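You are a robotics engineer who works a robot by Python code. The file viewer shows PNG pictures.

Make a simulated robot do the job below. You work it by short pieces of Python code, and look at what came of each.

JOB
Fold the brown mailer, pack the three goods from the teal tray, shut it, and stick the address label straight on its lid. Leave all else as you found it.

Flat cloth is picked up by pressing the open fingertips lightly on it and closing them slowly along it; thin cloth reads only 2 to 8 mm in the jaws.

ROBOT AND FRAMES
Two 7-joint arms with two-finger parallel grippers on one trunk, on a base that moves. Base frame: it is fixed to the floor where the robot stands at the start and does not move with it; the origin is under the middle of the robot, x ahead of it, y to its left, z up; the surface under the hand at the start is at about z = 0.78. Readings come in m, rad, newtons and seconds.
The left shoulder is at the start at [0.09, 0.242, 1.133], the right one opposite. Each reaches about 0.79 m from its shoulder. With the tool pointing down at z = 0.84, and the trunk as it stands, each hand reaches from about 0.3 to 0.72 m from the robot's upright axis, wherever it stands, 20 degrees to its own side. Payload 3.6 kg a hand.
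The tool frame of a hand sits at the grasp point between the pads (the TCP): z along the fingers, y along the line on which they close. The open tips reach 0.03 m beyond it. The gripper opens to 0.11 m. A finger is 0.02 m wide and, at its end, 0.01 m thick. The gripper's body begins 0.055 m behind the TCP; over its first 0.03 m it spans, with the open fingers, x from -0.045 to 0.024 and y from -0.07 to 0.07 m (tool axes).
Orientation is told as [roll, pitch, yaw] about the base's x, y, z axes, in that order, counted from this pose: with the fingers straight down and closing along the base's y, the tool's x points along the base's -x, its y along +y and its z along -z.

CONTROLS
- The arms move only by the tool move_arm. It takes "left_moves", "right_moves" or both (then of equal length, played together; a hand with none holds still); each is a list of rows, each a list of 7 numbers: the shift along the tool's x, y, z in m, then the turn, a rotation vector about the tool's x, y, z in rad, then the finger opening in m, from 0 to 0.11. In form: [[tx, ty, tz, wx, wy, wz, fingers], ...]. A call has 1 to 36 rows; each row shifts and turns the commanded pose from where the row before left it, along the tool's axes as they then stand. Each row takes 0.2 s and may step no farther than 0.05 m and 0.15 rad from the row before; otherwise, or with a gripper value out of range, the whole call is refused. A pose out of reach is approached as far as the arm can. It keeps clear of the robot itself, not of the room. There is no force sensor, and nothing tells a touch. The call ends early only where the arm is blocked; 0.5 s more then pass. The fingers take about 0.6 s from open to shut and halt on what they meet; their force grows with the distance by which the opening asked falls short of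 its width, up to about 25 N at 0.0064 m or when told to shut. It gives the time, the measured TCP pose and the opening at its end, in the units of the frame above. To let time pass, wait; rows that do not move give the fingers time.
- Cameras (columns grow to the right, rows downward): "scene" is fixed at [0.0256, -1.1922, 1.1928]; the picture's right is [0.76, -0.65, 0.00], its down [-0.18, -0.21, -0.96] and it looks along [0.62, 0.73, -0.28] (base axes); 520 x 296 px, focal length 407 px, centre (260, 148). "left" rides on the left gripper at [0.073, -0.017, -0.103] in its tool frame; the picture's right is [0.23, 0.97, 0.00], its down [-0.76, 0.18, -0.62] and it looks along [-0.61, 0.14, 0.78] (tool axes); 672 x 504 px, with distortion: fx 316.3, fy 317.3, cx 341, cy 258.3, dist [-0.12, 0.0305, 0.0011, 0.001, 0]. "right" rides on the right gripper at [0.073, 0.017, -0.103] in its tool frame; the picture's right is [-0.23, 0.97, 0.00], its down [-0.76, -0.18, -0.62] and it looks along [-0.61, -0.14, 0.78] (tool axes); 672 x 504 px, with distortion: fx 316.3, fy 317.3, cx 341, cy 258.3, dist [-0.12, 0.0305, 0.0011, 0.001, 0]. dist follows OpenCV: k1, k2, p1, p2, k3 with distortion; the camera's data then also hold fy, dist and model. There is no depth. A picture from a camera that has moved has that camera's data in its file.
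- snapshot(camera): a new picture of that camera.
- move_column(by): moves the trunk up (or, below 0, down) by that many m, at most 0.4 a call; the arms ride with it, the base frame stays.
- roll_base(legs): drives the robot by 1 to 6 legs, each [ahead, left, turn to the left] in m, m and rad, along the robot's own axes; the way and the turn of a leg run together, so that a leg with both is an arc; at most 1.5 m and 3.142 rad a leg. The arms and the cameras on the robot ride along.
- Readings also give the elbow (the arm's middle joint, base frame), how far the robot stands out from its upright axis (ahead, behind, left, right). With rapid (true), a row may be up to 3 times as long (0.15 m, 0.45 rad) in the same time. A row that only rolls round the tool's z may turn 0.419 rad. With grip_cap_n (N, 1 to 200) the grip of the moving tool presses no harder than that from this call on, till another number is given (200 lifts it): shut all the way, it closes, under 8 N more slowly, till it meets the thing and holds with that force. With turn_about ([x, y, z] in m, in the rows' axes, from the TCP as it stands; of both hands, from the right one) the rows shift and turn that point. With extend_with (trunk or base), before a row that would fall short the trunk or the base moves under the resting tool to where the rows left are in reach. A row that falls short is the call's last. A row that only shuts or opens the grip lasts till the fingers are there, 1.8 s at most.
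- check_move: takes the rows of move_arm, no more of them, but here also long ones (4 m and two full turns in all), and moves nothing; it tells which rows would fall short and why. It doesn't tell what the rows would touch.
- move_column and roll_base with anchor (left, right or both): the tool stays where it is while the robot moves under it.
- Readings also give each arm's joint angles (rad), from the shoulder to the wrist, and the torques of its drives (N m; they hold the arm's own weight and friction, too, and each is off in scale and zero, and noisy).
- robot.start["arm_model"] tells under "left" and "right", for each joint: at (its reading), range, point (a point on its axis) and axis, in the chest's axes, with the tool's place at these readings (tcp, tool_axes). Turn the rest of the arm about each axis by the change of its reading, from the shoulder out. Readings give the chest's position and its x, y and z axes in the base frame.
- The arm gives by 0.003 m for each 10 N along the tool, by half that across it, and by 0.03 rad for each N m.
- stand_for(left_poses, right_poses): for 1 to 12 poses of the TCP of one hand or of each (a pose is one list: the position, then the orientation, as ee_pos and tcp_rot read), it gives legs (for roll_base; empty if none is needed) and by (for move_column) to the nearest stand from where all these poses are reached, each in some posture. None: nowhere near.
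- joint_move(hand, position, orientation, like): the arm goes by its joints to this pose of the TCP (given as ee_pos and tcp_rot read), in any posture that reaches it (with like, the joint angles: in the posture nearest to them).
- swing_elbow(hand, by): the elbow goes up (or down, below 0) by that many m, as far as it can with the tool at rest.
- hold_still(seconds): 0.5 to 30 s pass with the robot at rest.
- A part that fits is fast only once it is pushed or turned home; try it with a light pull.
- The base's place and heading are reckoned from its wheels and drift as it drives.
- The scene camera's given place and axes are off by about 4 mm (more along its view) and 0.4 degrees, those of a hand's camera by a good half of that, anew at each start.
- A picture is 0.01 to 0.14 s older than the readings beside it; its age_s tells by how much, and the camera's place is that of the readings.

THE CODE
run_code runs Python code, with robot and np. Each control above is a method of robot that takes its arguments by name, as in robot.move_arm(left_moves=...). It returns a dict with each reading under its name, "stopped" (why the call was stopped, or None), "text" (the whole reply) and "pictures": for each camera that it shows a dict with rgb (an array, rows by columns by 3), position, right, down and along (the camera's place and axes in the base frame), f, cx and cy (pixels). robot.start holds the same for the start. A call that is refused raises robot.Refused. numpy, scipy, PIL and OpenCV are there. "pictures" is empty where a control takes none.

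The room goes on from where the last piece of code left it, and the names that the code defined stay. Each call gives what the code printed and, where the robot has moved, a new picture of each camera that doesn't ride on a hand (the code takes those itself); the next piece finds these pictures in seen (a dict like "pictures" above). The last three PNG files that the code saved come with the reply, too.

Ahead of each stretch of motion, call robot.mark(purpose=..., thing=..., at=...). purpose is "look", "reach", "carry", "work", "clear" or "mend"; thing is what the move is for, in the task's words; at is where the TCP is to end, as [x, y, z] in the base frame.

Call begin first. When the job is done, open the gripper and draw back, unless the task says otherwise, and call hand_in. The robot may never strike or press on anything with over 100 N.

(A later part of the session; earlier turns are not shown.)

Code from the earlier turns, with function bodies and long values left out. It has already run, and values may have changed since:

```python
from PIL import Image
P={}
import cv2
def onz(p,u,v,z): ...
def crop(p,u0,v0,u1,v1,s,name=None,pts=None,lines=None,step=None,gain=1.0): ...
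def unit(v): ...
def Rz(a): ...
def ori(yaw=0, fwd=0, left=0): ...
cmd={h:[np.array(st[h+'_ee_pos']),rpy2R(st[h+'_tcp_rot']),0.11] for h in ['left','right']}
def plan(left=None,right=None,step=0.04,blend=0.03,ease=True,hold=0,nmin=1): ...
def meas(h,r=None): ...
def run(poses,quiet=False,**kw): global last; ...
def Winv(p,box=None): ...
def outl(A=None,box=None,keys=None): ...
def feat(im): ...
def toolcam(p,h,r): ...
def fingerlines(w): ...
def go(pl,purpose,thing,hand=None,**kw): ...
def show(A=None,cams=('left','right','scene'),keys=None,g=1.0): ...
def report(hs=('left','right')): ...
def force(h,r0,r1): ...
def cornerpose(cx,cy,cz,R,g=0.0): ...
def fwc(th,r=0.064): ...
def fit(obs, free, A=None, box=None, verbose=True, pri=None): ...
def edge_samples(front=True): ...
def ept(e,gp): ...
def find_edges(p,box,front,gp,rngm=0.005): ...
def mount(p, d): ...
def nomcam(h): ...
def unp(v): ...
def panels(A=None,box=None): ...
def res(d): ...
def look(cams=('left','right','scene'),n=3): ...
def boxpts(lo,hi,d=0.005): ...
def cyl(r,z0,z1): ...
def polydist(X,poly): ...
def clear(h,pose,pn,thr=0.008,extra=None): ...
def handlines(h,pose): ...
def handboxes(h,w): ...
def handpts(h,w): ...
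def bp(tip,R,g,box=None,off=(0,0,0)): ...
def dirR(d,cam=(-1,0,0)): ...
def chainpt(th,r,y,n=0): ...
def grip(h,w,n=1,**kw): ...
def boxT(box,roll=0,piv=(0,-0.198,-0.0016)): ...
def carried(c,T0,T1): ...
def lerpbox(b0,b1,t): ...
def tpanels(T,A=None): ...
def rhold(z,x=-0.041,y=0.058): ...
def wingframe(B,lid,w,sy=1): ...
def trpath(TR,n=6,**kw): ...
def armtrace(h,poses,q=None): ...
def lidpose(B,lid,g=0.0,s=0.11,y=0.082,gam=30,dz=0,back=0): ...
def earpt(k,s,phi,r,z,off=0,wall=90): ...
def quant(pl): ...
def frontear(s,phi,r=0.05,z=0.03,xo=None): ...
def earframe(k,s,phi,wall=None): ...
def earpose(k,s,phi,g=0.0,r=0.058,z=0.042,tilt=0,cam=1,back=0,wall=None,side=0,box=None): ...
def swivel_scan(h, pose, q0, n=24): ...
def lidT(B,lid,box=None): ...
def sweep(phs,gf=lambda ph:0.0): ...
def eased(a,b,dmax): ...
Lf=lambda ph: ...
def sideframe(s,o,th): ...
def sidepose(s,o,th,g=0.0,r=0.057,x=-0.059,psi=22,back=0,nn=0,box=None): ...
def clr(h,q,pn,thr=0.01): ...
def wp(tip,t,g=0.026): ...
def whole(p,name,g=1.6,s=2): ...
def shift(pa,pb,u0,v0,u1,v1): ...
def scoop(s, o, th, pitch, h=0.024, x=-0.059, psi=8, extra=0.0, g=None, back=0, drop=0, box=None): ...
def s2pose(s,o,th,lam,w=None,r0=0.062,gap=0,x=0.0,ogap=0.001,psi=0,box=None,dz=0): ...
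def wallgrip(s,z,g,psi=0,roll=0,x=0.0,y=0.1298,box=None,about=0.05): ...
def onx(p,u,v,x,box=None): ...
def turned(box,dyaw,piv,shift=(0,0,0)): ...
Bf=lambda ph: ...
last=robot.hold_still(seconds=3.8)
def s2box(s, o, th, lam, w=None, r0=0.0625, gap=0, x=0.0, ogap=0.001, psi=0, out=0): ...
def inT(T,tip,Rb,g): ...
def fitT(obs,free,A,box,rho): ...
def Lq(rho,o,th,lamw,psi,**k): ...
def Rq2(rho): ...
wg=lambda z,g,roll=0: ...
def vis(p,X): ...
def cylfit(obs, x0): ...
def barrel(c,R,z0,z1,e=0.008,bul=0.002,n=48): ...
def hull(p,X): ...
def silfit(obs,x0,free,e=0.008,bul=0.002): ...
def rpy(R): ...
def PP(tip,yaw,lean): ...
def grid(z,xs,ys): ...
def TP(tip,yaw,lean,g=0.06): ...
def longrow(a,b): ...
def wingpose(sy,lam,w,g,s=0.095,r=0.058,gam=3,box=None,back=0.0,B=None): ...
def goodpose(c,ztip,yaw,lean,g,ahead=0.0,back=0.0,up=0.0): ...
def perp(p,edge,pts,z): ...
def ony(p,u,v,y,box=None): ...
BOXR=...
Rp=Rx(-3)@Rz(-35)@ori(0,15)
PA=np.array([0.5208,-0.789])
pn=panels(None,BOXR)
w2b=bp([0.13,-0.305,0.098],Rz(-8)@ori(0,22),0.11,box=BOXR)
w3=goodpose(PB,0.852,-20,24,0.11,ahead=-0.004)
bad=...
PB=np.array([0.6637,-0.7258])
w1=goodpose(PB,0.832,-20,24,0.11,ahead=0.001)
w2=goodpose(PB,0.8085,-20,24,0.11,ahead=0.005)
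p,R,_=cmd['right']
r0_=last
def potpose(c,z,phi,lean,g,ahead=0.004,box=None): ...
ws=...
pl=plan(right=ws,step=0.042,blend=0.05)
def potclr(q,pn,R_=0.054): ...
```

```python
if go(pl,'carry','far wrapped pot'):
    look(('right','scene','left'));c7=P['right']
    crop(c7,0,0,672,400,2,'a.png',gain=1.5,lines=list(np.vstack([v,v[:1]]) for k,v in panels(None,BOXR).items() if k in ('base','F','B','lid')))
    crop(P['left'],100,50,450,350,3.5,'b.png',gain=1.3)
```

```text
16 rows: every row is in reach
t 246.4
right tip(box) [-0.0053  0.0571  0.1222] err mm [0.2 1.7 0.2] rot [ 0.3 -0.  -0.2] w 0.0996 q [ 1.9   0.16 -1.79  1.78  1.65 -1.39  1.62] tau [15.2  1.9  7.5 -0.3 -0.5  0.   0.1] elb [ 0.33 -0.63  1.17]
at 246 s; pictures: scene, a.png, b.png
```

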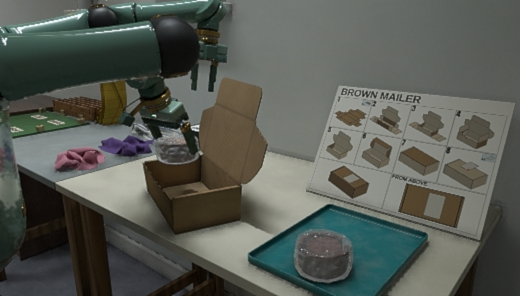

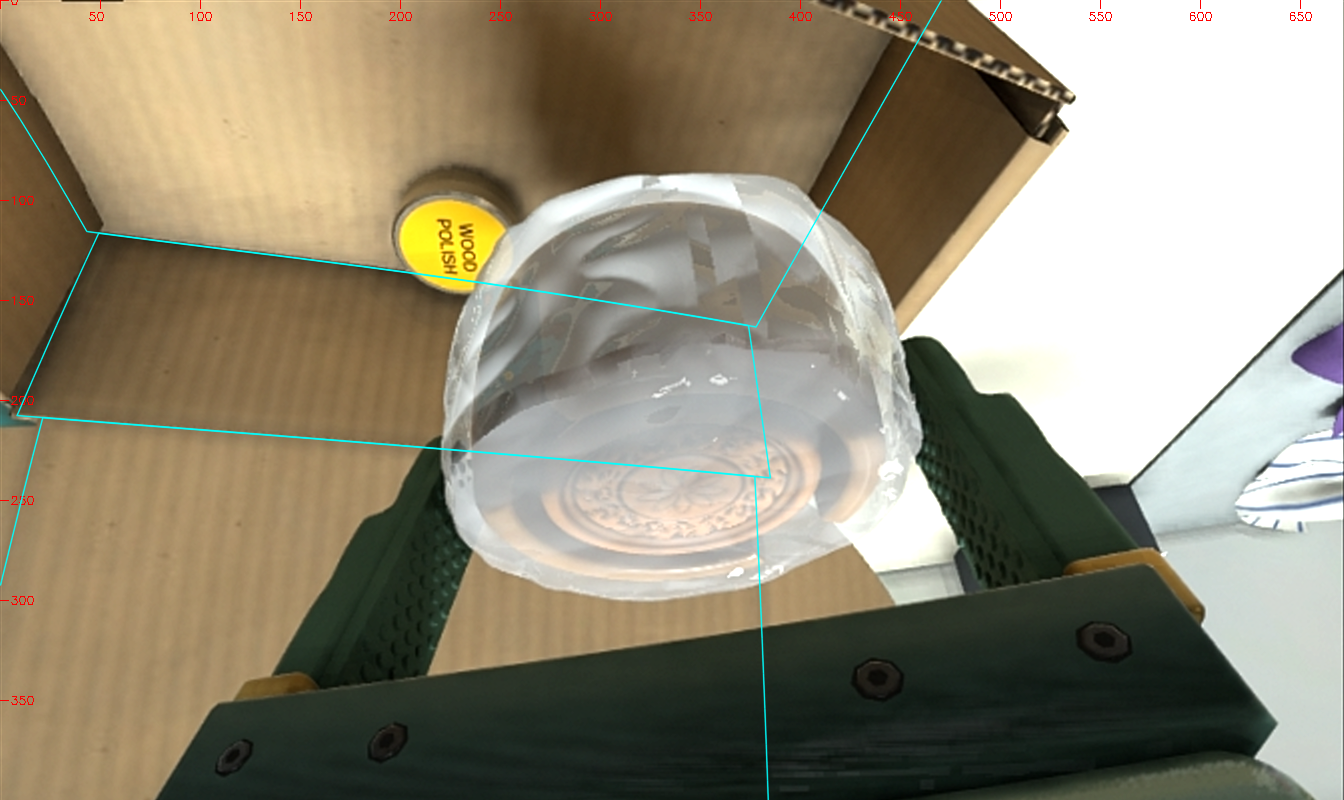

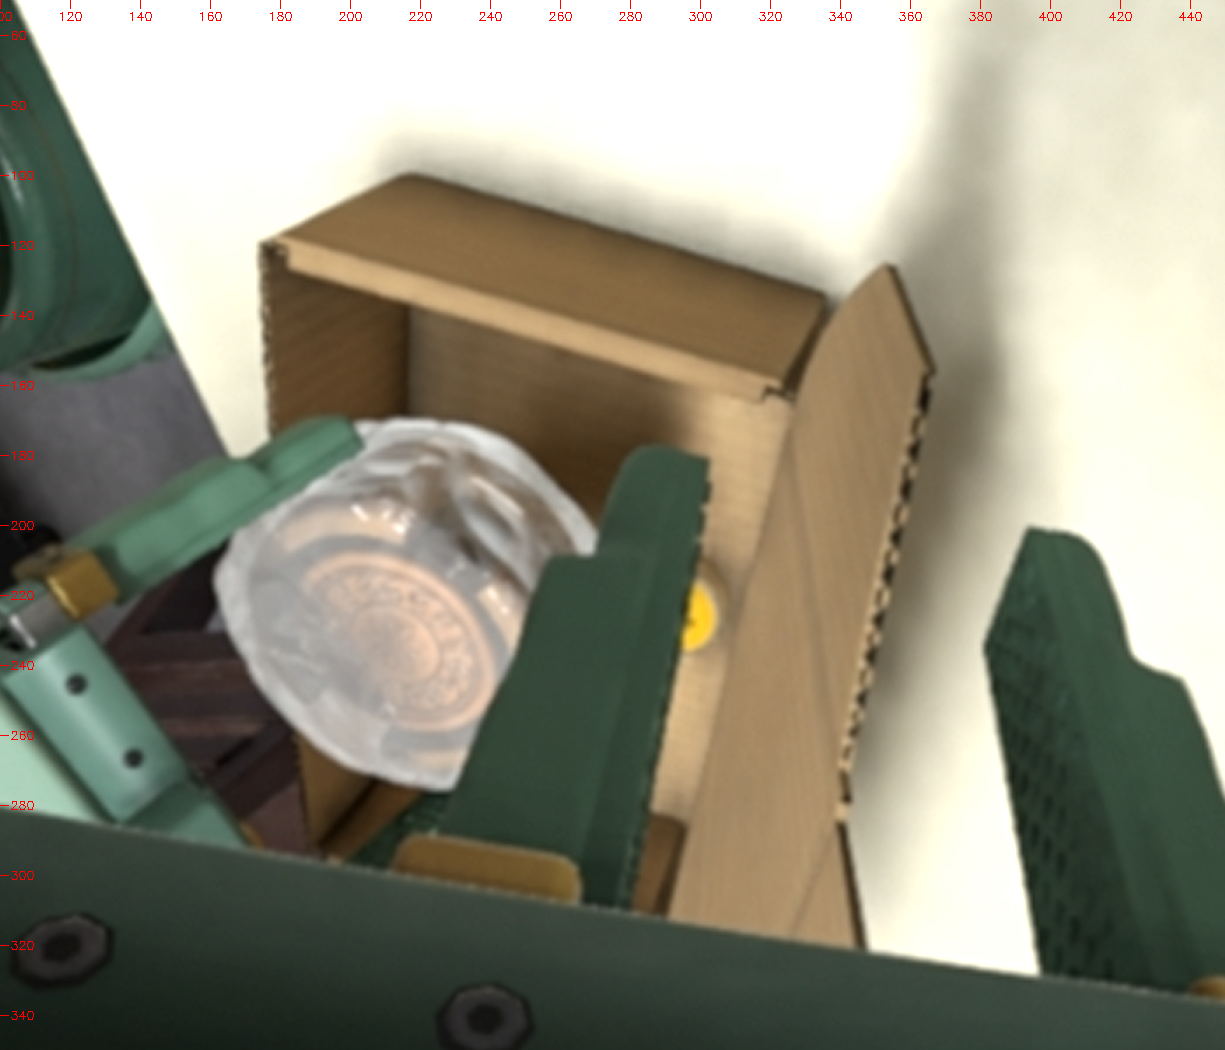

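```python
crop(c7,0,0,100,140,8,'a.png',gain=2.0)
print('tin',Winv(onz(c7,227,123.3,0.784+0.0155),BOXR).round(4))
for uv,z in (((51,114),0),((445,25),0),((408,95),0),((20,52),0),((536,49),0.0785),((420,2),0.0785),((518,69),0.081),((528,71),0.081),((448,157),0.081),((12,207),0.0785)):
    print(uv,Winv(onz(c7,*uv,0.784+z),BOXR).round(4))
fin=potpose((-0.003,0.060),0.0235,30,24,0.11)
print(clr('right',fin,pn,0.015),clr('right',(fin[0],fin[1],0.1),pn,0.015))
for phi in (22,26,34):
    fin=potpose((-0.003,0.060),0.0235,phi,24,0.108);print(phi,clr('right',fin,pn,0.012))
```

```text
tin [0.046  0.0005 0.0155]
(51, 114) [ 0.0725 -0.1294  0.    ]
(445, 25) [-0.0513  0.1284  0.    ]
(408, 95) [0.002  0.1292 0.    ]
(20, 52) [ 0.0274 -0.1273  0.    ]
(536, 49) [-0.08    0.1328  0.0785]
(420, 2) [-0.0797  0.0726  0.0785]
(518, 69) [-0.0706  0.1296  0.081 ]
(528, 71) [-0.0714  0.1352  0.081 ]
(448, 157) [-0.0127  0.1292  0.081 ]
(12, 207) [ 0.0827 -0.1304  0.0785]
{'fP-eFL': 8, 'fP-oL': 12, 'fP-iL': 6, 'fP-F': 14, 'body-F': 12} {'fP-eFL': 13, 'fP-iL': 10, 'body-F': 12}
22 {'fP-eFL': 7, 'fP-oL': 11, 'fP-iL': 4}
26 {'fP-eFL': 8, 'fP-oL': 12, 'fP-iL': 5}
34 {'fP-eFL': 11, 'fP-iL': 8, 'fP-F': 11}
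at 246 s; pictures: a.png
```

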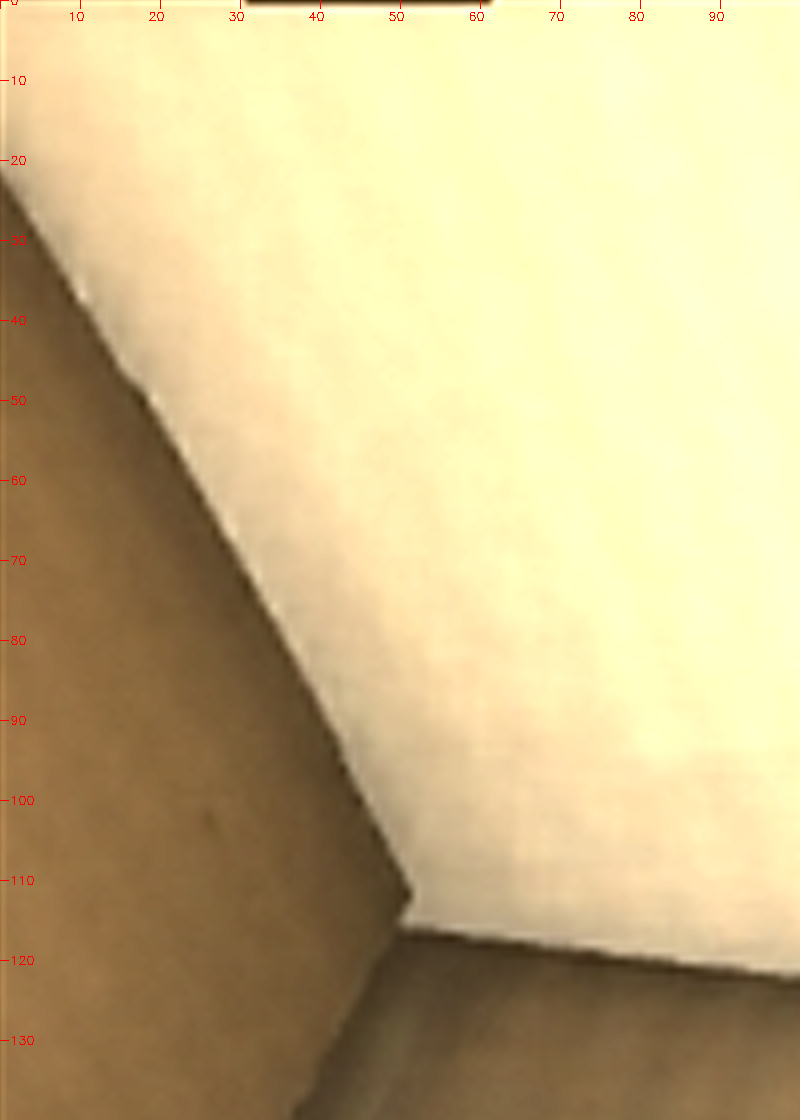

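```python
r0_=last
pl=plan(right=[potpose((-0.004,0.059),0.07,31,24,0),potpose((-0.003,0.060),0.0205,32,24,0)],step=0.02)
if go(pl,'carry','far wrapped pot'):
    p,R=meas('right')[:2];print('tip',Winv(p+0.03*R[:,2],BOXR).round(4),force('right',r0_,last))
    look(('right','left'),1);crop(P['right'],0,0,672,400,2,'a.png',gain=1.5);crop(P['left'],100,50,450,350,3.5,'b.png',gain=1.3)
```

```text
7 rows: every row is in reach
t 248.2
right tip(box) [-0.0041  0.0612  0.0234] err mm [0.3 1.7 2.9] rot [ 0.1 -0.2 -0.1] w 0.0996 q [ 1.68  0.13 -1.88  1.67  1.39 -1.27  1.57] tau [14.6 -0.4  6.4  0.6 -0.2  0.   0.1] elb [ 0.33 -0.62  1.1 ]
tip [0.0004 0.0639 0.0234] [ 1.81365547 -0.12480674  1.27806352]
at 248 s; pictures: scene, a.png, b.png
```

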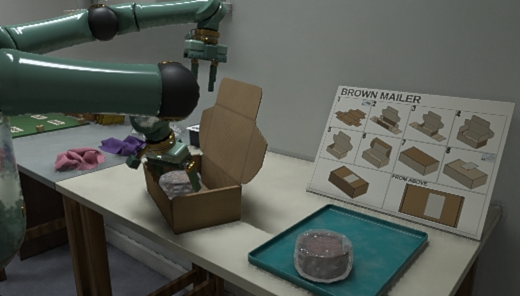

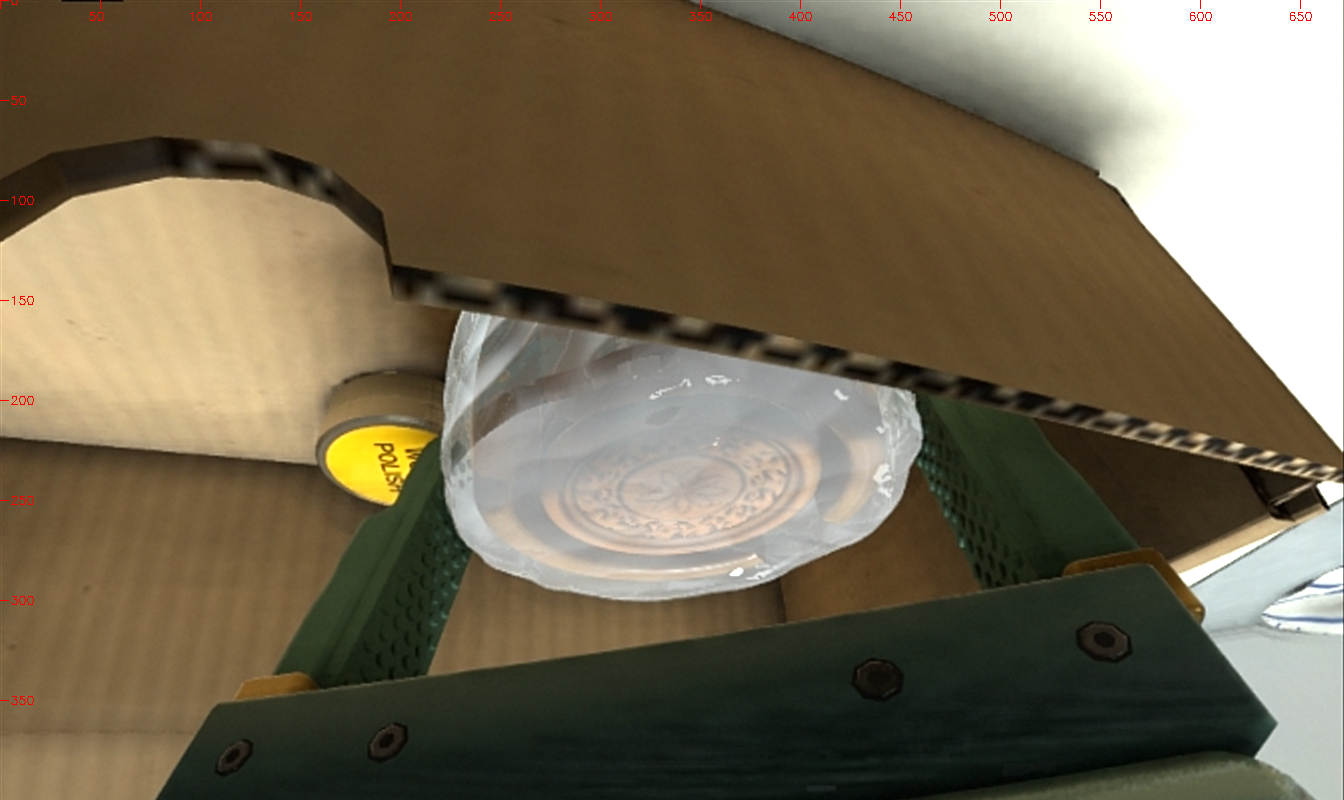

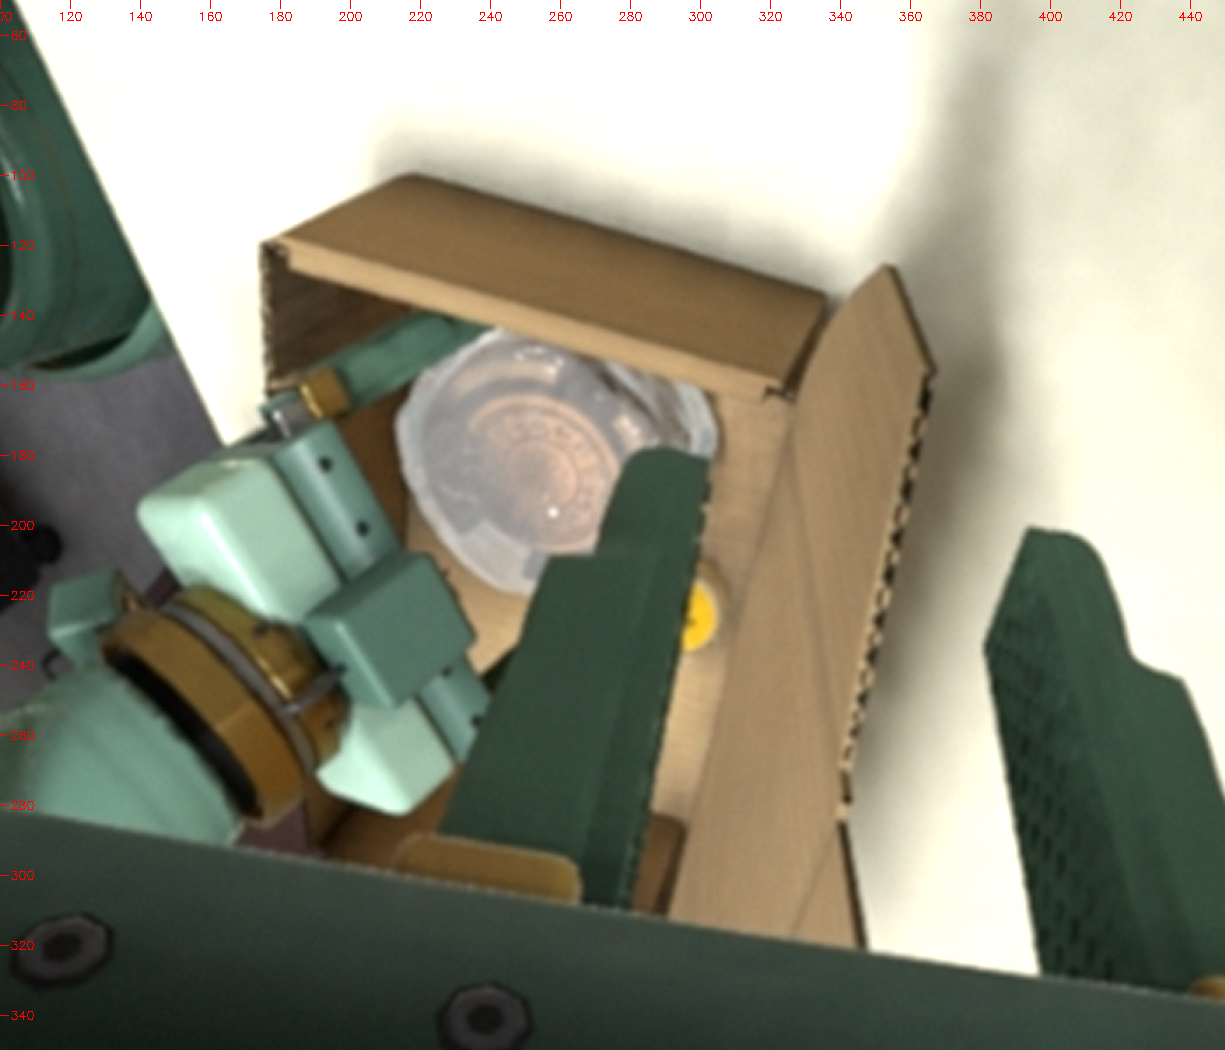

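```python
w0=potpose((-0.003,0.0595),0.020,32,24,0.11)
robot.mark(purpose='clear',thing='far wrapped pot',at=[float(x) for x in w0[0]])
run({'right':[w0]*2},quiet=True)
print(last['right_gripper_width'])
PAb=Winv([PA[0],PA[1],0.784],BOXR)[:2];print(PAb)
ws=[potpose((-0.008,0.054),0.105,32,24,0.11),potpose((-0.015,-0.06),0.115,15,20,0.11),potpose((0.0,-0.25),0.11,-8,14,0.11),potpose((0.09,-0.35),0.092,-18,11,0.11),goodpose(PA,0.853,-35,10,0.11,ahead=-0.001)]
pl=plan(right=ws,step=0.045,blend=0.03)
bad=False
for i,q_ in enumerate(pl['right']):
    c=clr('right',q_,pn,0.02)
    if c: print(i,c)
    if c and min(c.values())<4: bad=True
armtrace('right',pl['right'][::3]+pl['right'][-1:])
if not bad and go(pl,'reach','near wrapped pot in the teal tray'):
    look(('right','scene','left'));c8=P['right']
    X=barrel(PA,0.053,0.7845,0.836);im=crop(c8,0,0,672,400,2,gain=1.3)
    cv2.polylines(im,[np.round(hull(c8,X)*2).astype(np.int32)],True,(0,255,255),1,cv2.LINE_AA);Image.fromarray(im).save('a.png')
    crop(P['left'],100,50,450,350,3.5,'b.png',gain=1.3)
```

```text
0.1101
[ 0.1288725  -0.37782621]
0 {'fP-eFL': 11, 'fP-oL': 15, 'fP-iL': 9, 'fP-F': 18}
1 {'fP-eFL': 19, 'fP-iL': 16}
[ 1.72  0.14 -1.87  1.72  1.44 -1.3   1.58] 0.0 elb [ 0.33 -0.62  1.11] wr [ 0.42 -0.36  1.03]
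[ 1.91  0.35 -1.84  1.95  1.65 -1.44  1.77] 0.0 elb [ 0.31 -0.68  1.17] wr [ 0.39 -0.42  1.1 ]
[ 1.98  0.71 -1.91  2.09  1.74 -1.49  1.84] 0.0 elb [ 0.24 -0.77  1.18] wr [ 0.38 -0.53  1.11]
[ 1.98  0.96 -1.95  1.93  1.83 -1.49  1.66] 0.0 elb [ 0.18 -0.82  1.17] wr [ 0.4  -0.65  1.1 ]
[ 1.86  0.87 -1.91  1.4   1.94 -1.43  1.33] 0.0001 elb [ 0.2  -0.8   1.15] wr [ 0.48 -0.75  1.08]
[ 1.83  0.84 -1.9   1.3   1.96 -1.41  1.28] 0.0 elb [ 0.21 -0.8   1.14] wr [ 0.49 -0.77  1.07]
14 rows: every row is in reach
t 252.3
right tip(box) [ 0.1131 -0.3807  0.0693] err mm [-0.2  2.1  0.3] rot [ 0.3 -0.2  0.1] w 0.1101 q [ 1.83  0.84 -1.91  1.3   1.96 -1.4   1.27] tau [16.5 -0.2  5.9 -0.4 -0.1  0.1  0.1] elb [ 0.21 -0.8   1.14]
at 252 s; pictures: scene, a.png, b.png
```

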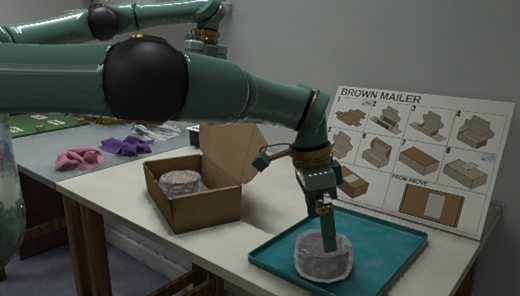

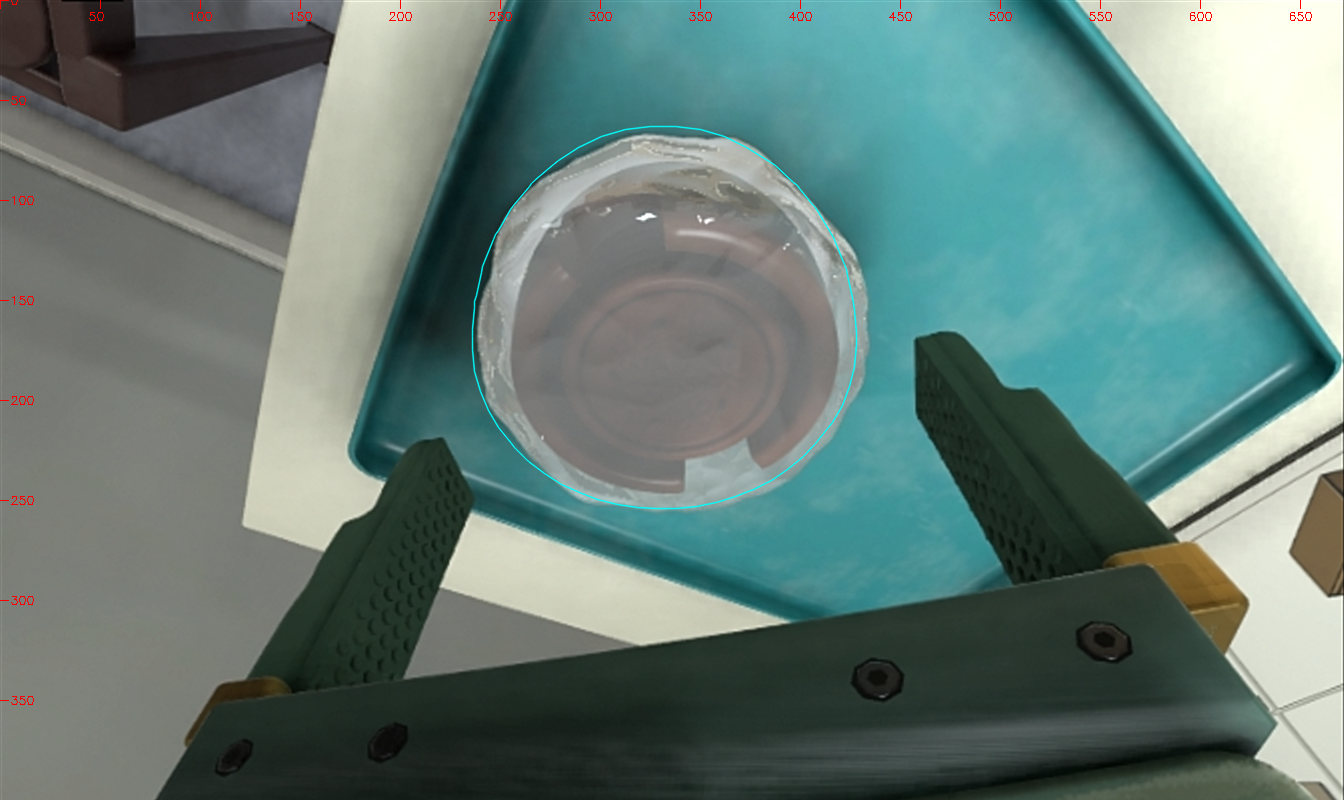

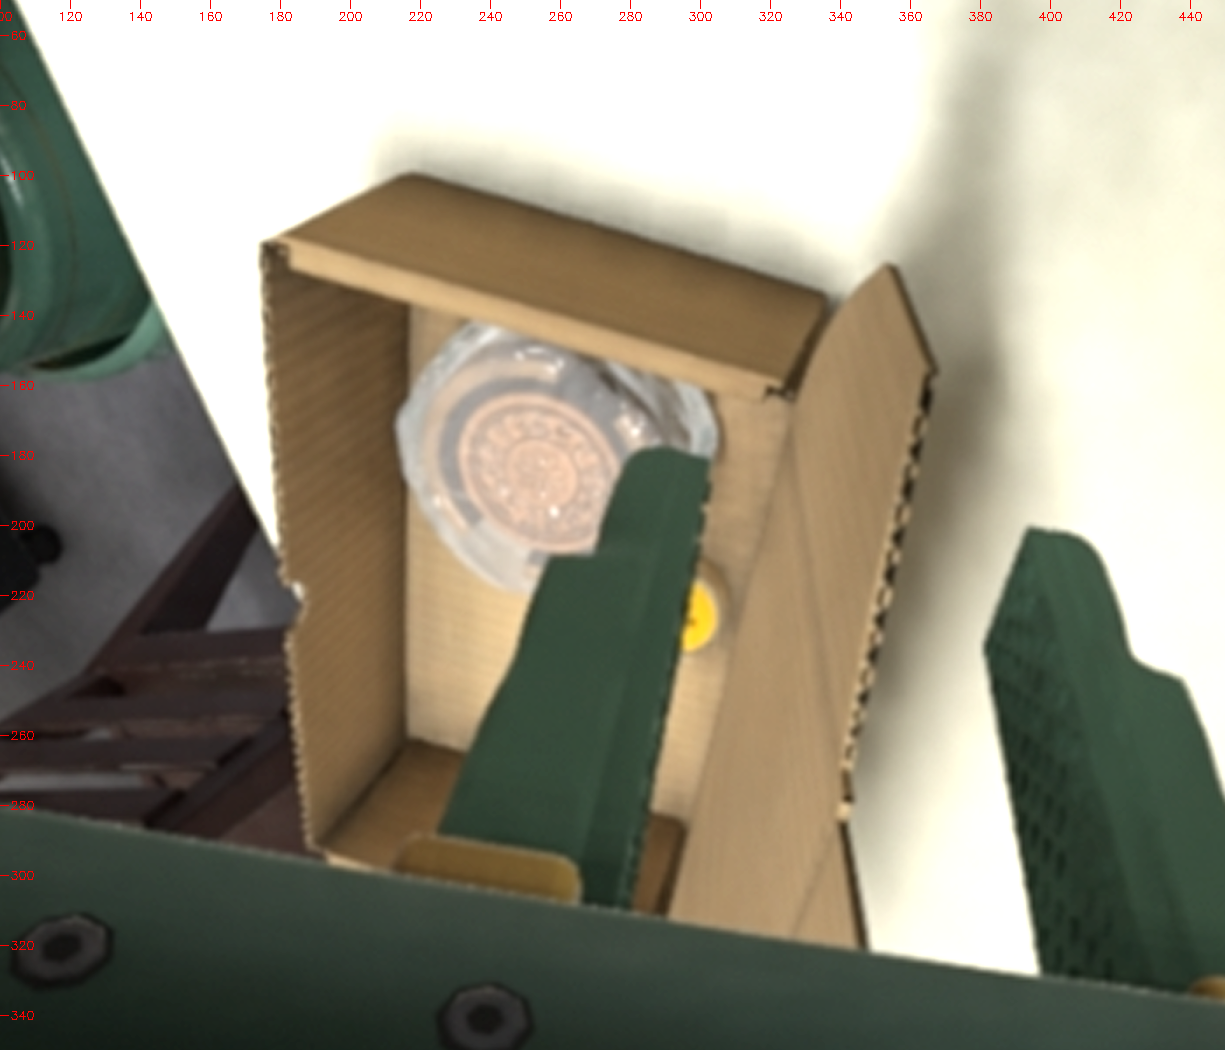

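```python
PA=np.array([0.5230,-0.7885])
w1=goodpose(PA,0.835,-35,10,0.11,ahead=0.001)
w2=goodpose(PA,0.8095,-35,10,0.11,ahead=0.002)
r0_=last
pl=plan(right=[w1,w2],step=0.014)
if go(pl,'reach','near wrapped pot'):
    print(force('right',r0_,last))
    look(('right',));c9=P['right']
    X=barrel(PA,0.052,0.7845,0.836);im=crop(c9,0,0,672,400,2,gain=1.3)
    cv2.polylines(im,[np.round(hull(c9,X)*2).astype(np.int32)],True,(0,255,255),1,cv2.LINE_AA);Image.fromarray(im).save('a.png')
    p,R=meas('right')[:2];print('tip',(p+0.03*R[:,2]).round(4))
```

```text
5 rows: every row is in reach
t 253.8
right tip(box) [ 0.1185 -0.3816  0.0253] err mm [ 0.1  1.4 -0.2] rot [ 0.2 -0.4  0.1] w 0.1101 q [ 1.73  0.8  -1.9   1.22  1.9  -1.31  1.22] tau [16.5  1.5  5.7 -0.3 -0.2  0.   0.1] elb [ 0.22 -0.79  1.12]
[0.34221056 0.52311703 0.00262887]
tip [ 0.525  -0.7882  0.8093]
at 254 s; pictures: scene, a.png
```

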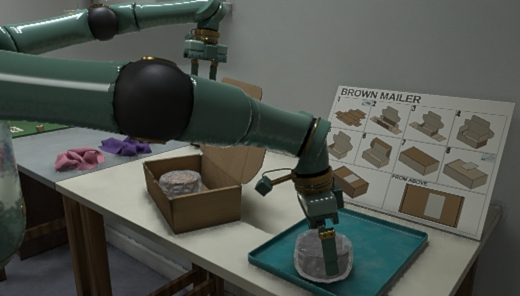

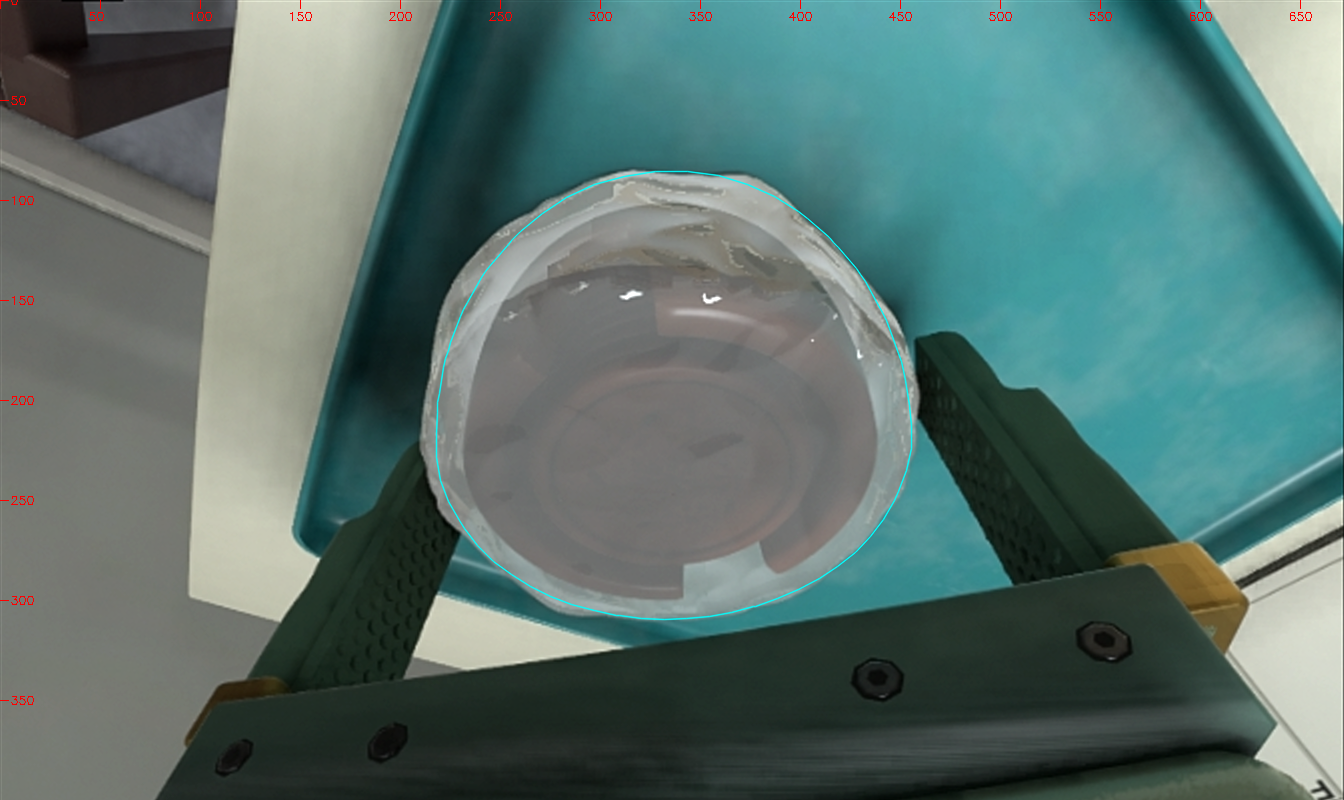

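```python
p,R,_=cmd['right']
robot.mark(purpose='reach',thing='near wrapped pot',at=[float(x) for x in p])
run({'right':[(p,R,0.0)]*3},grip_cap_n=15)
print('w',last['right_gripper_width'])
ws=[potpose((0.122,-0.372),0.068,-21,10,0,0.002),potpose((0.035,-0.295),0.122,-24,10,0,0.002),potpose((-0.008,-0.19),0.128,-28,10,0,0.002),potpose((-0.004,-0.060),0.122,-32,10,0,0.002)]
pl=plan(right=ws,step=0.042,blend=0.05)
bad=False
for i,q_ in enumerate(pl['right']):
    c=clr('right',(q_[0],q_[1],0.104),pn,0.02);c2_=potclr(q_,pn)
    if c or c2_: print(i,c,c2_)
    if any(v<8 for v in list(c.values())+list(c2_.values())): bad=True
armtrace('right',pl['right'][::3]+pl['right'][-1:]+[potpose((-0.003,-0.061),0.024,-32,10,0)])
print(clr('right',potpose((-0.003,-0.061),0.024,-32,10,0.11,0.002),pn,0.02))
if not bad and 0.09<last['right_gripper_width']<0.108 and go(pl,'carry','near wrapped pot'):
    look(('right','scene','left'));c10=P['right']
    crop(c10,0,0,672,400,2,'a.png',gain=1.5,lines=list(np.vstack([v,v[:1]]) for k,v in panels(None,BOXR).items() if k in ('base','F','B','lid')))
```

```text
t 254.9
right tip(box) [ 0.1184 -0.3826  0.0254] err mm [-0.2  0.4 -0.1] rot [ 0.2 -0.3  0.1] w 0.1006 q [ 1.73  0.8  -1.9   1.22  1.91 -1.31  1.22] tau [16.8  0.8  6.  -0.8 -0.1  0.   0.1] elb [ 0.22 -0.79  1.12]
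w 0.1006
8 {} {'eFR': 19, 'eBR': 19, 'oR': 19, 'iR': 19}
9 {} {'oR': 19, 'iR': 18}
[ 1.78  0.82 -1.9   1.26  1.92 -1.36  1.26] 0.0 elb [ 0.21 -0.79  1.13] wr [ 0.49 -0.76  1.05]
[ 2.    0.92 -1.96  1.76  1.95 -1.54  1.73] 0.0001 elb [ 0.18 -0.81  1.17] wr [ 0.43 -0.68  1.11]
[ 2.08  0.71 -1.99  1.97  2.   -1.57  2.21] 0.0 elb [ 0.23 -0.77  1.2 ] wr [ 0.41 -0.56  1.13]
[ 2.06  0.34 -1.96  1.8   2.07 -1.55  2.45] 0.0 elb [ 0.3  -0.68  1.21] wr [ 0.44 -0.44  1.12]
[ 2.05  0.28 -1.96  1.75  2.09 -1.55  2.47] 0.0 elb [ 0.31 -0.66  1.21] wr [ 0.44 -0.42  1.12]
[ 1.84  0.25 -2.03  1.68  1.84 -1.42  2.47] 0.0 elb [ 0.32 -0.66  1.15] wr [ 0.45 -0.43  1.02]
{'fM-eFR': 8, 'fM-oR': 11, 'fM-iR': 5}
11 rows: every row is in reach
t 257.6
right tip(box) [-0.0097 -0.0606  0.1239] err mm [0.5 2.9 2. ] rot [ 0.2 -0.1 -0. ] w 0.1006 q [ 2.09  0.26 -1.98  1.75  2.11 -1.52  2.46] tau [15.6  2.   6.6 -1.2 -0.3 -0.1  0. ] elb [ 0.31 -0.66  1.22]
at 258 s; pictures: scene, a.png
```

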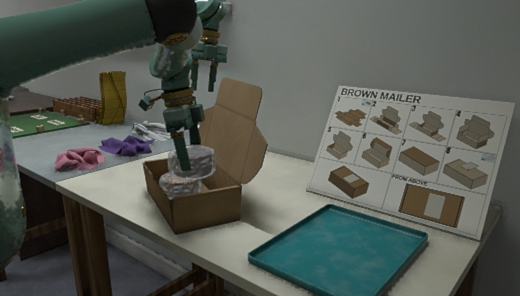

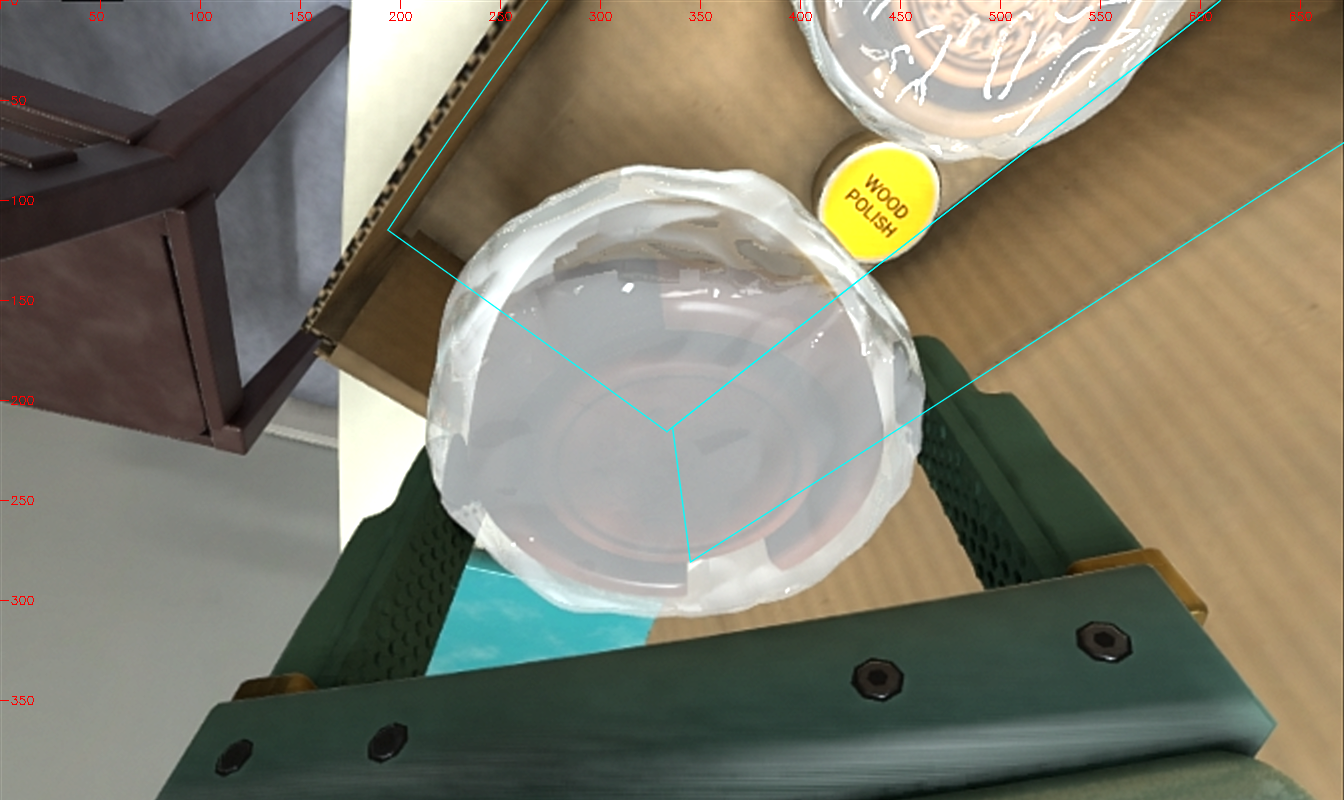

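```python
print('tin',Winv(onz(c10,440,100.5,0.784+0.0155),BOXR).round(4),Winv(onz(c10,153,164,0.784+0.0785),BOXR).round(4),Winv(onz(c10,167,173,0.784+0.081),BOXR).round(4))
r0_=last
pl=plan(right=[potpose((-0.004,-0.062),0.07,-32,10,0,0.002),potpose((-0.004,-0.063),0.0232,-32,10,0,0.002)],step=0.02)
if go(pl,'carry','near wrapped pot'):
    p,R=meas('right')[:2];print('tip',Winv(p+0.03*R[:,2],BOXR).round(4),force('right',r0_,last))
    look(('right','left'),1);crop(P['right'],0,0,672,400,2,'a.png',gain=1.5);crop(P['left'],100,50,450,350,3.5,'b.png',gain=1.3)
```

```text
tin [0.0451 0.0031 0.0155] [-0.0783 -0.1315  0.0785] [-0.0695 -0.1297  0.081 ]
7 rows: every row is in reach
t 259.4
right tip(box) [-0.0105 -0.0656  0.0248] err mm [-0.7  1.3  1.6] rot [ 0.1 -0.1 -0. ] w 0.1006 q [ 1.89  0.24 -2.07  1.71  1.85 -1.38  2.48] tau [14.8  1.3  6.2 -0.  -0.1  0.1  0.1] elb [ 0.32 -0.65  1.15]
tip [-0.0032 -0.0629  0.0248] [ 0.7702199  -0.71969783  1.7926245 ]
at 259 s; pictures: scene, a.png, b.png
```

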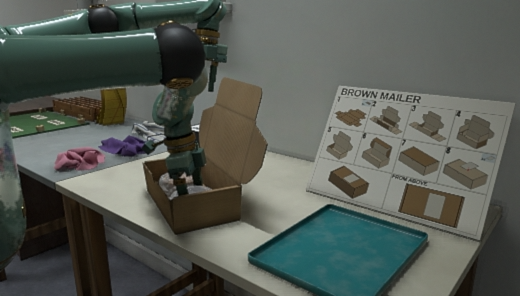

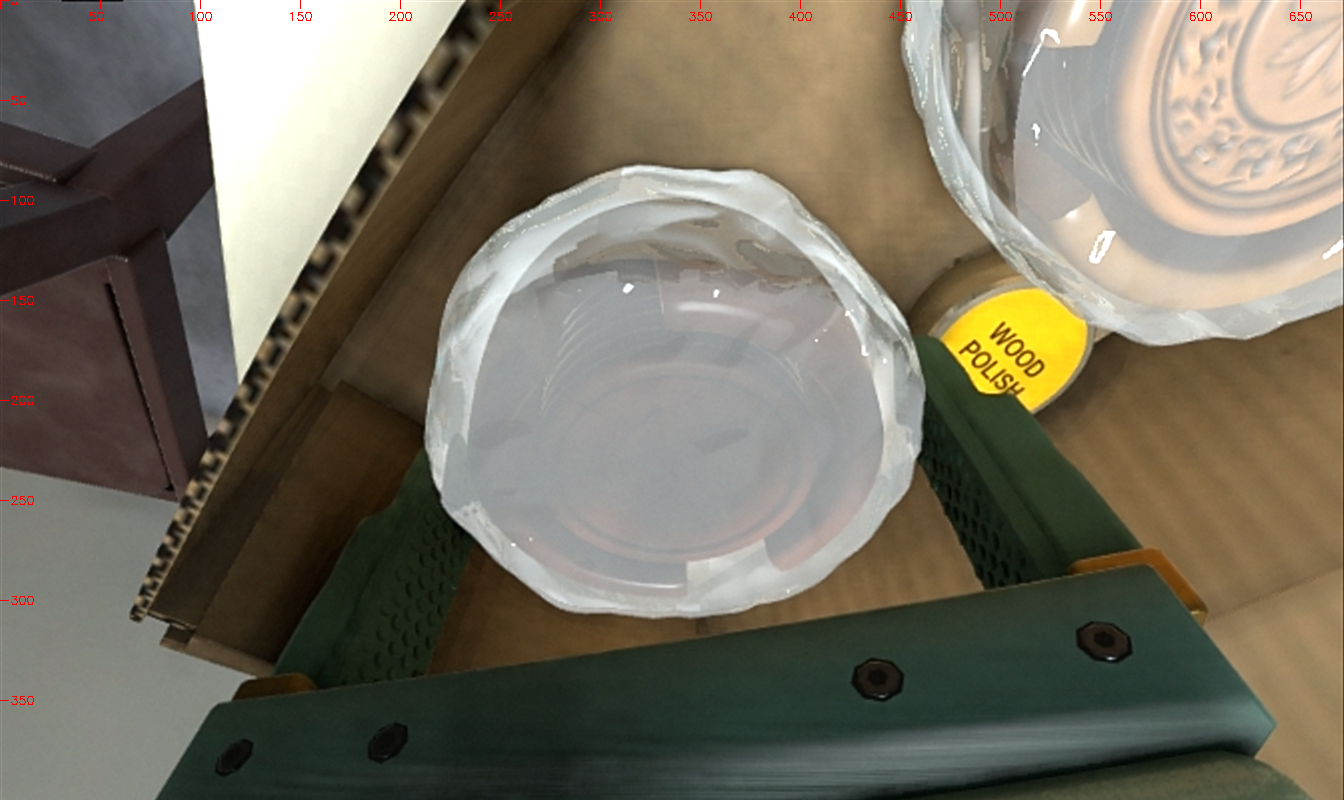

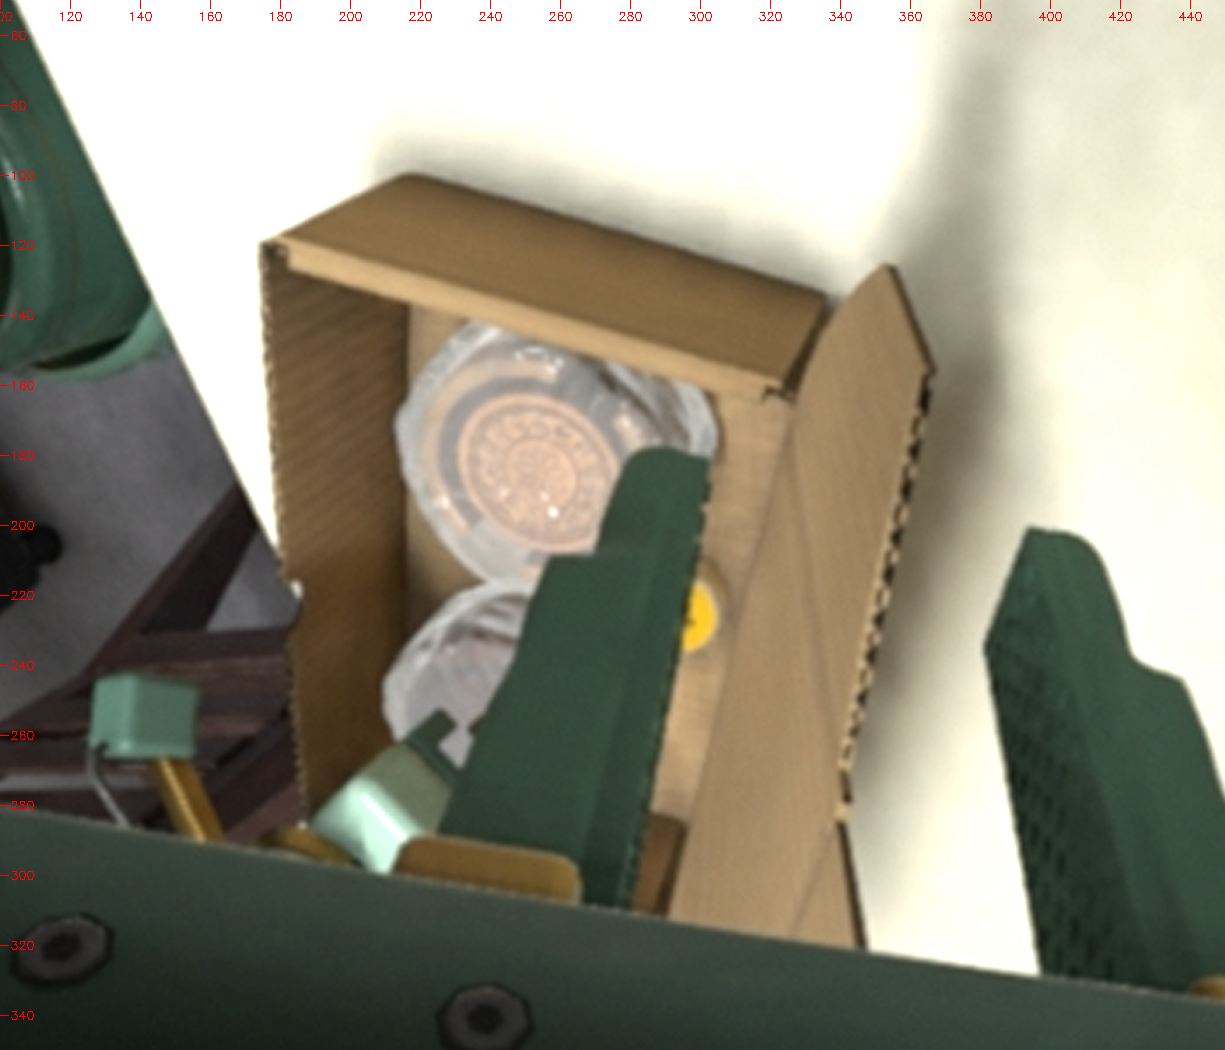

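```python
w0=potpose((-0.004,-0.0625),0.0228,-32,10,0.11,0.002)
robot.mark(purpose='clear',thing='near wrapped pot',at=[float(x) for x in w0[0]])
run({'right':[w0]*2},quiet=True)
print(last['right_gripper_width'])
ws=[potpose((-0.006,-0.059),0.10,-32,10,0.11,0.002),bp([0.0,-0.12,0.17],ori(10,8),0.07,box=BOXR),bp([0.045,-0.19,0.232],ori(55,3),0.045,box=BOXR),wingpose(-1,81,0,0.04,back=0.07,box=BOXR)]
pl=plan(right=ws,step=0.045,blend=0.03)
bad=False
pn=panels(None,BOXR)
for i,q_ in enumerate(pl['right']):
    c=clr('right',q_,pn,0.02)
    if c: print(i,c)
    if c and min(c.values())<(4 if i<4 else 10): bad=True
armtrace('right',pl['right'][::3]+pl['right'][-1:])
if not bad and go(pl,'reach','right wing of the lid'):
    look()
    crop(P['left'],100,50,450,350,3.5,'a.png',gain=1.2,lines=outl(keys=['F','B','lid','wL','tuck']))
    crop(P['right'],220,50,570,350,3.5,'b.png',gain=1.2,lines=[np.vstack([v,v[:1]]) for k,v in pn.items() if k in ('F','B','lid','wR','tuck')])
    crop(P['scene'],100,30,320,250,5,'c.png',gain=1.3)
```

```text
0.1099
0 {'fM-eFR': 7, 'fM-oR': 11, 'fM-iR': 5}
1 {'fM-eFR': 16, 'fM-oR': 18, 'fM-iR': 14}
[ 1.93  0.24 -2.05  1.72  1.91 -1.41  2.47] 0.0 elb [ 0.32 -0.66  1.17] wr [ 0.44 -0.42  1.05]
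[ 2.08  0.37 -1.96  1.83  2.07 -1.52  2.17] 0.0002 elb [ 0.3  -0.69  1.21] wr [ 0.44 -0.45  1.13]
[ 2.09  0.54 -1.85  1.88  2.15 -1.62  1.68] 0.0 elb [ 0.27 -0.73  1.22] wr [ 0.43 -0.5   1.17]
[ 2.08  0.63 -1.75  1.77  2.29 -1.78  1.13] 0.0 elb [ 0.25 -0.75  1.21] wr [ 0.45 -0.54  1.2 ]
[ 2.06  0.64 -1.67  1.59  2.43 -1.98  0.62] 0.0 elb [ 0.25 -0.76  1.21] wr [ 0.48 -0.59  1.24]
[ 1.98  0.48 -1.58  1.17  2.59 -2.2   0.12] 0.0001 elb [ 0.28 -0.72  1.19] wr [ 0.55 -0.61  1.24]
[ 1.96  0.38 -1.56  0.94  2.66 -2.33 -0.08] 0.0001 elb [ 0.3  -0.69  1.19] wr [ 0.58 -0.62  1.24]
18 rows: every row is in reach
t 264.2
right tip(box) [ 0.0963 -0.1907  0.2433] err mm [-1.3  0.7  2. ] rot [ 0.2 -0.  -0.3] w 0.0411 q [ 1.96  0.38 -1.54  0.95  2.66 -2.34 -0.06] tau [18.4  0.9  5.1  0.1  0.   0.1  0.1] elb [ 0.3  -0.69  1.19]
at 264 s; pictures: scene, a.png, b.png, c.png
```

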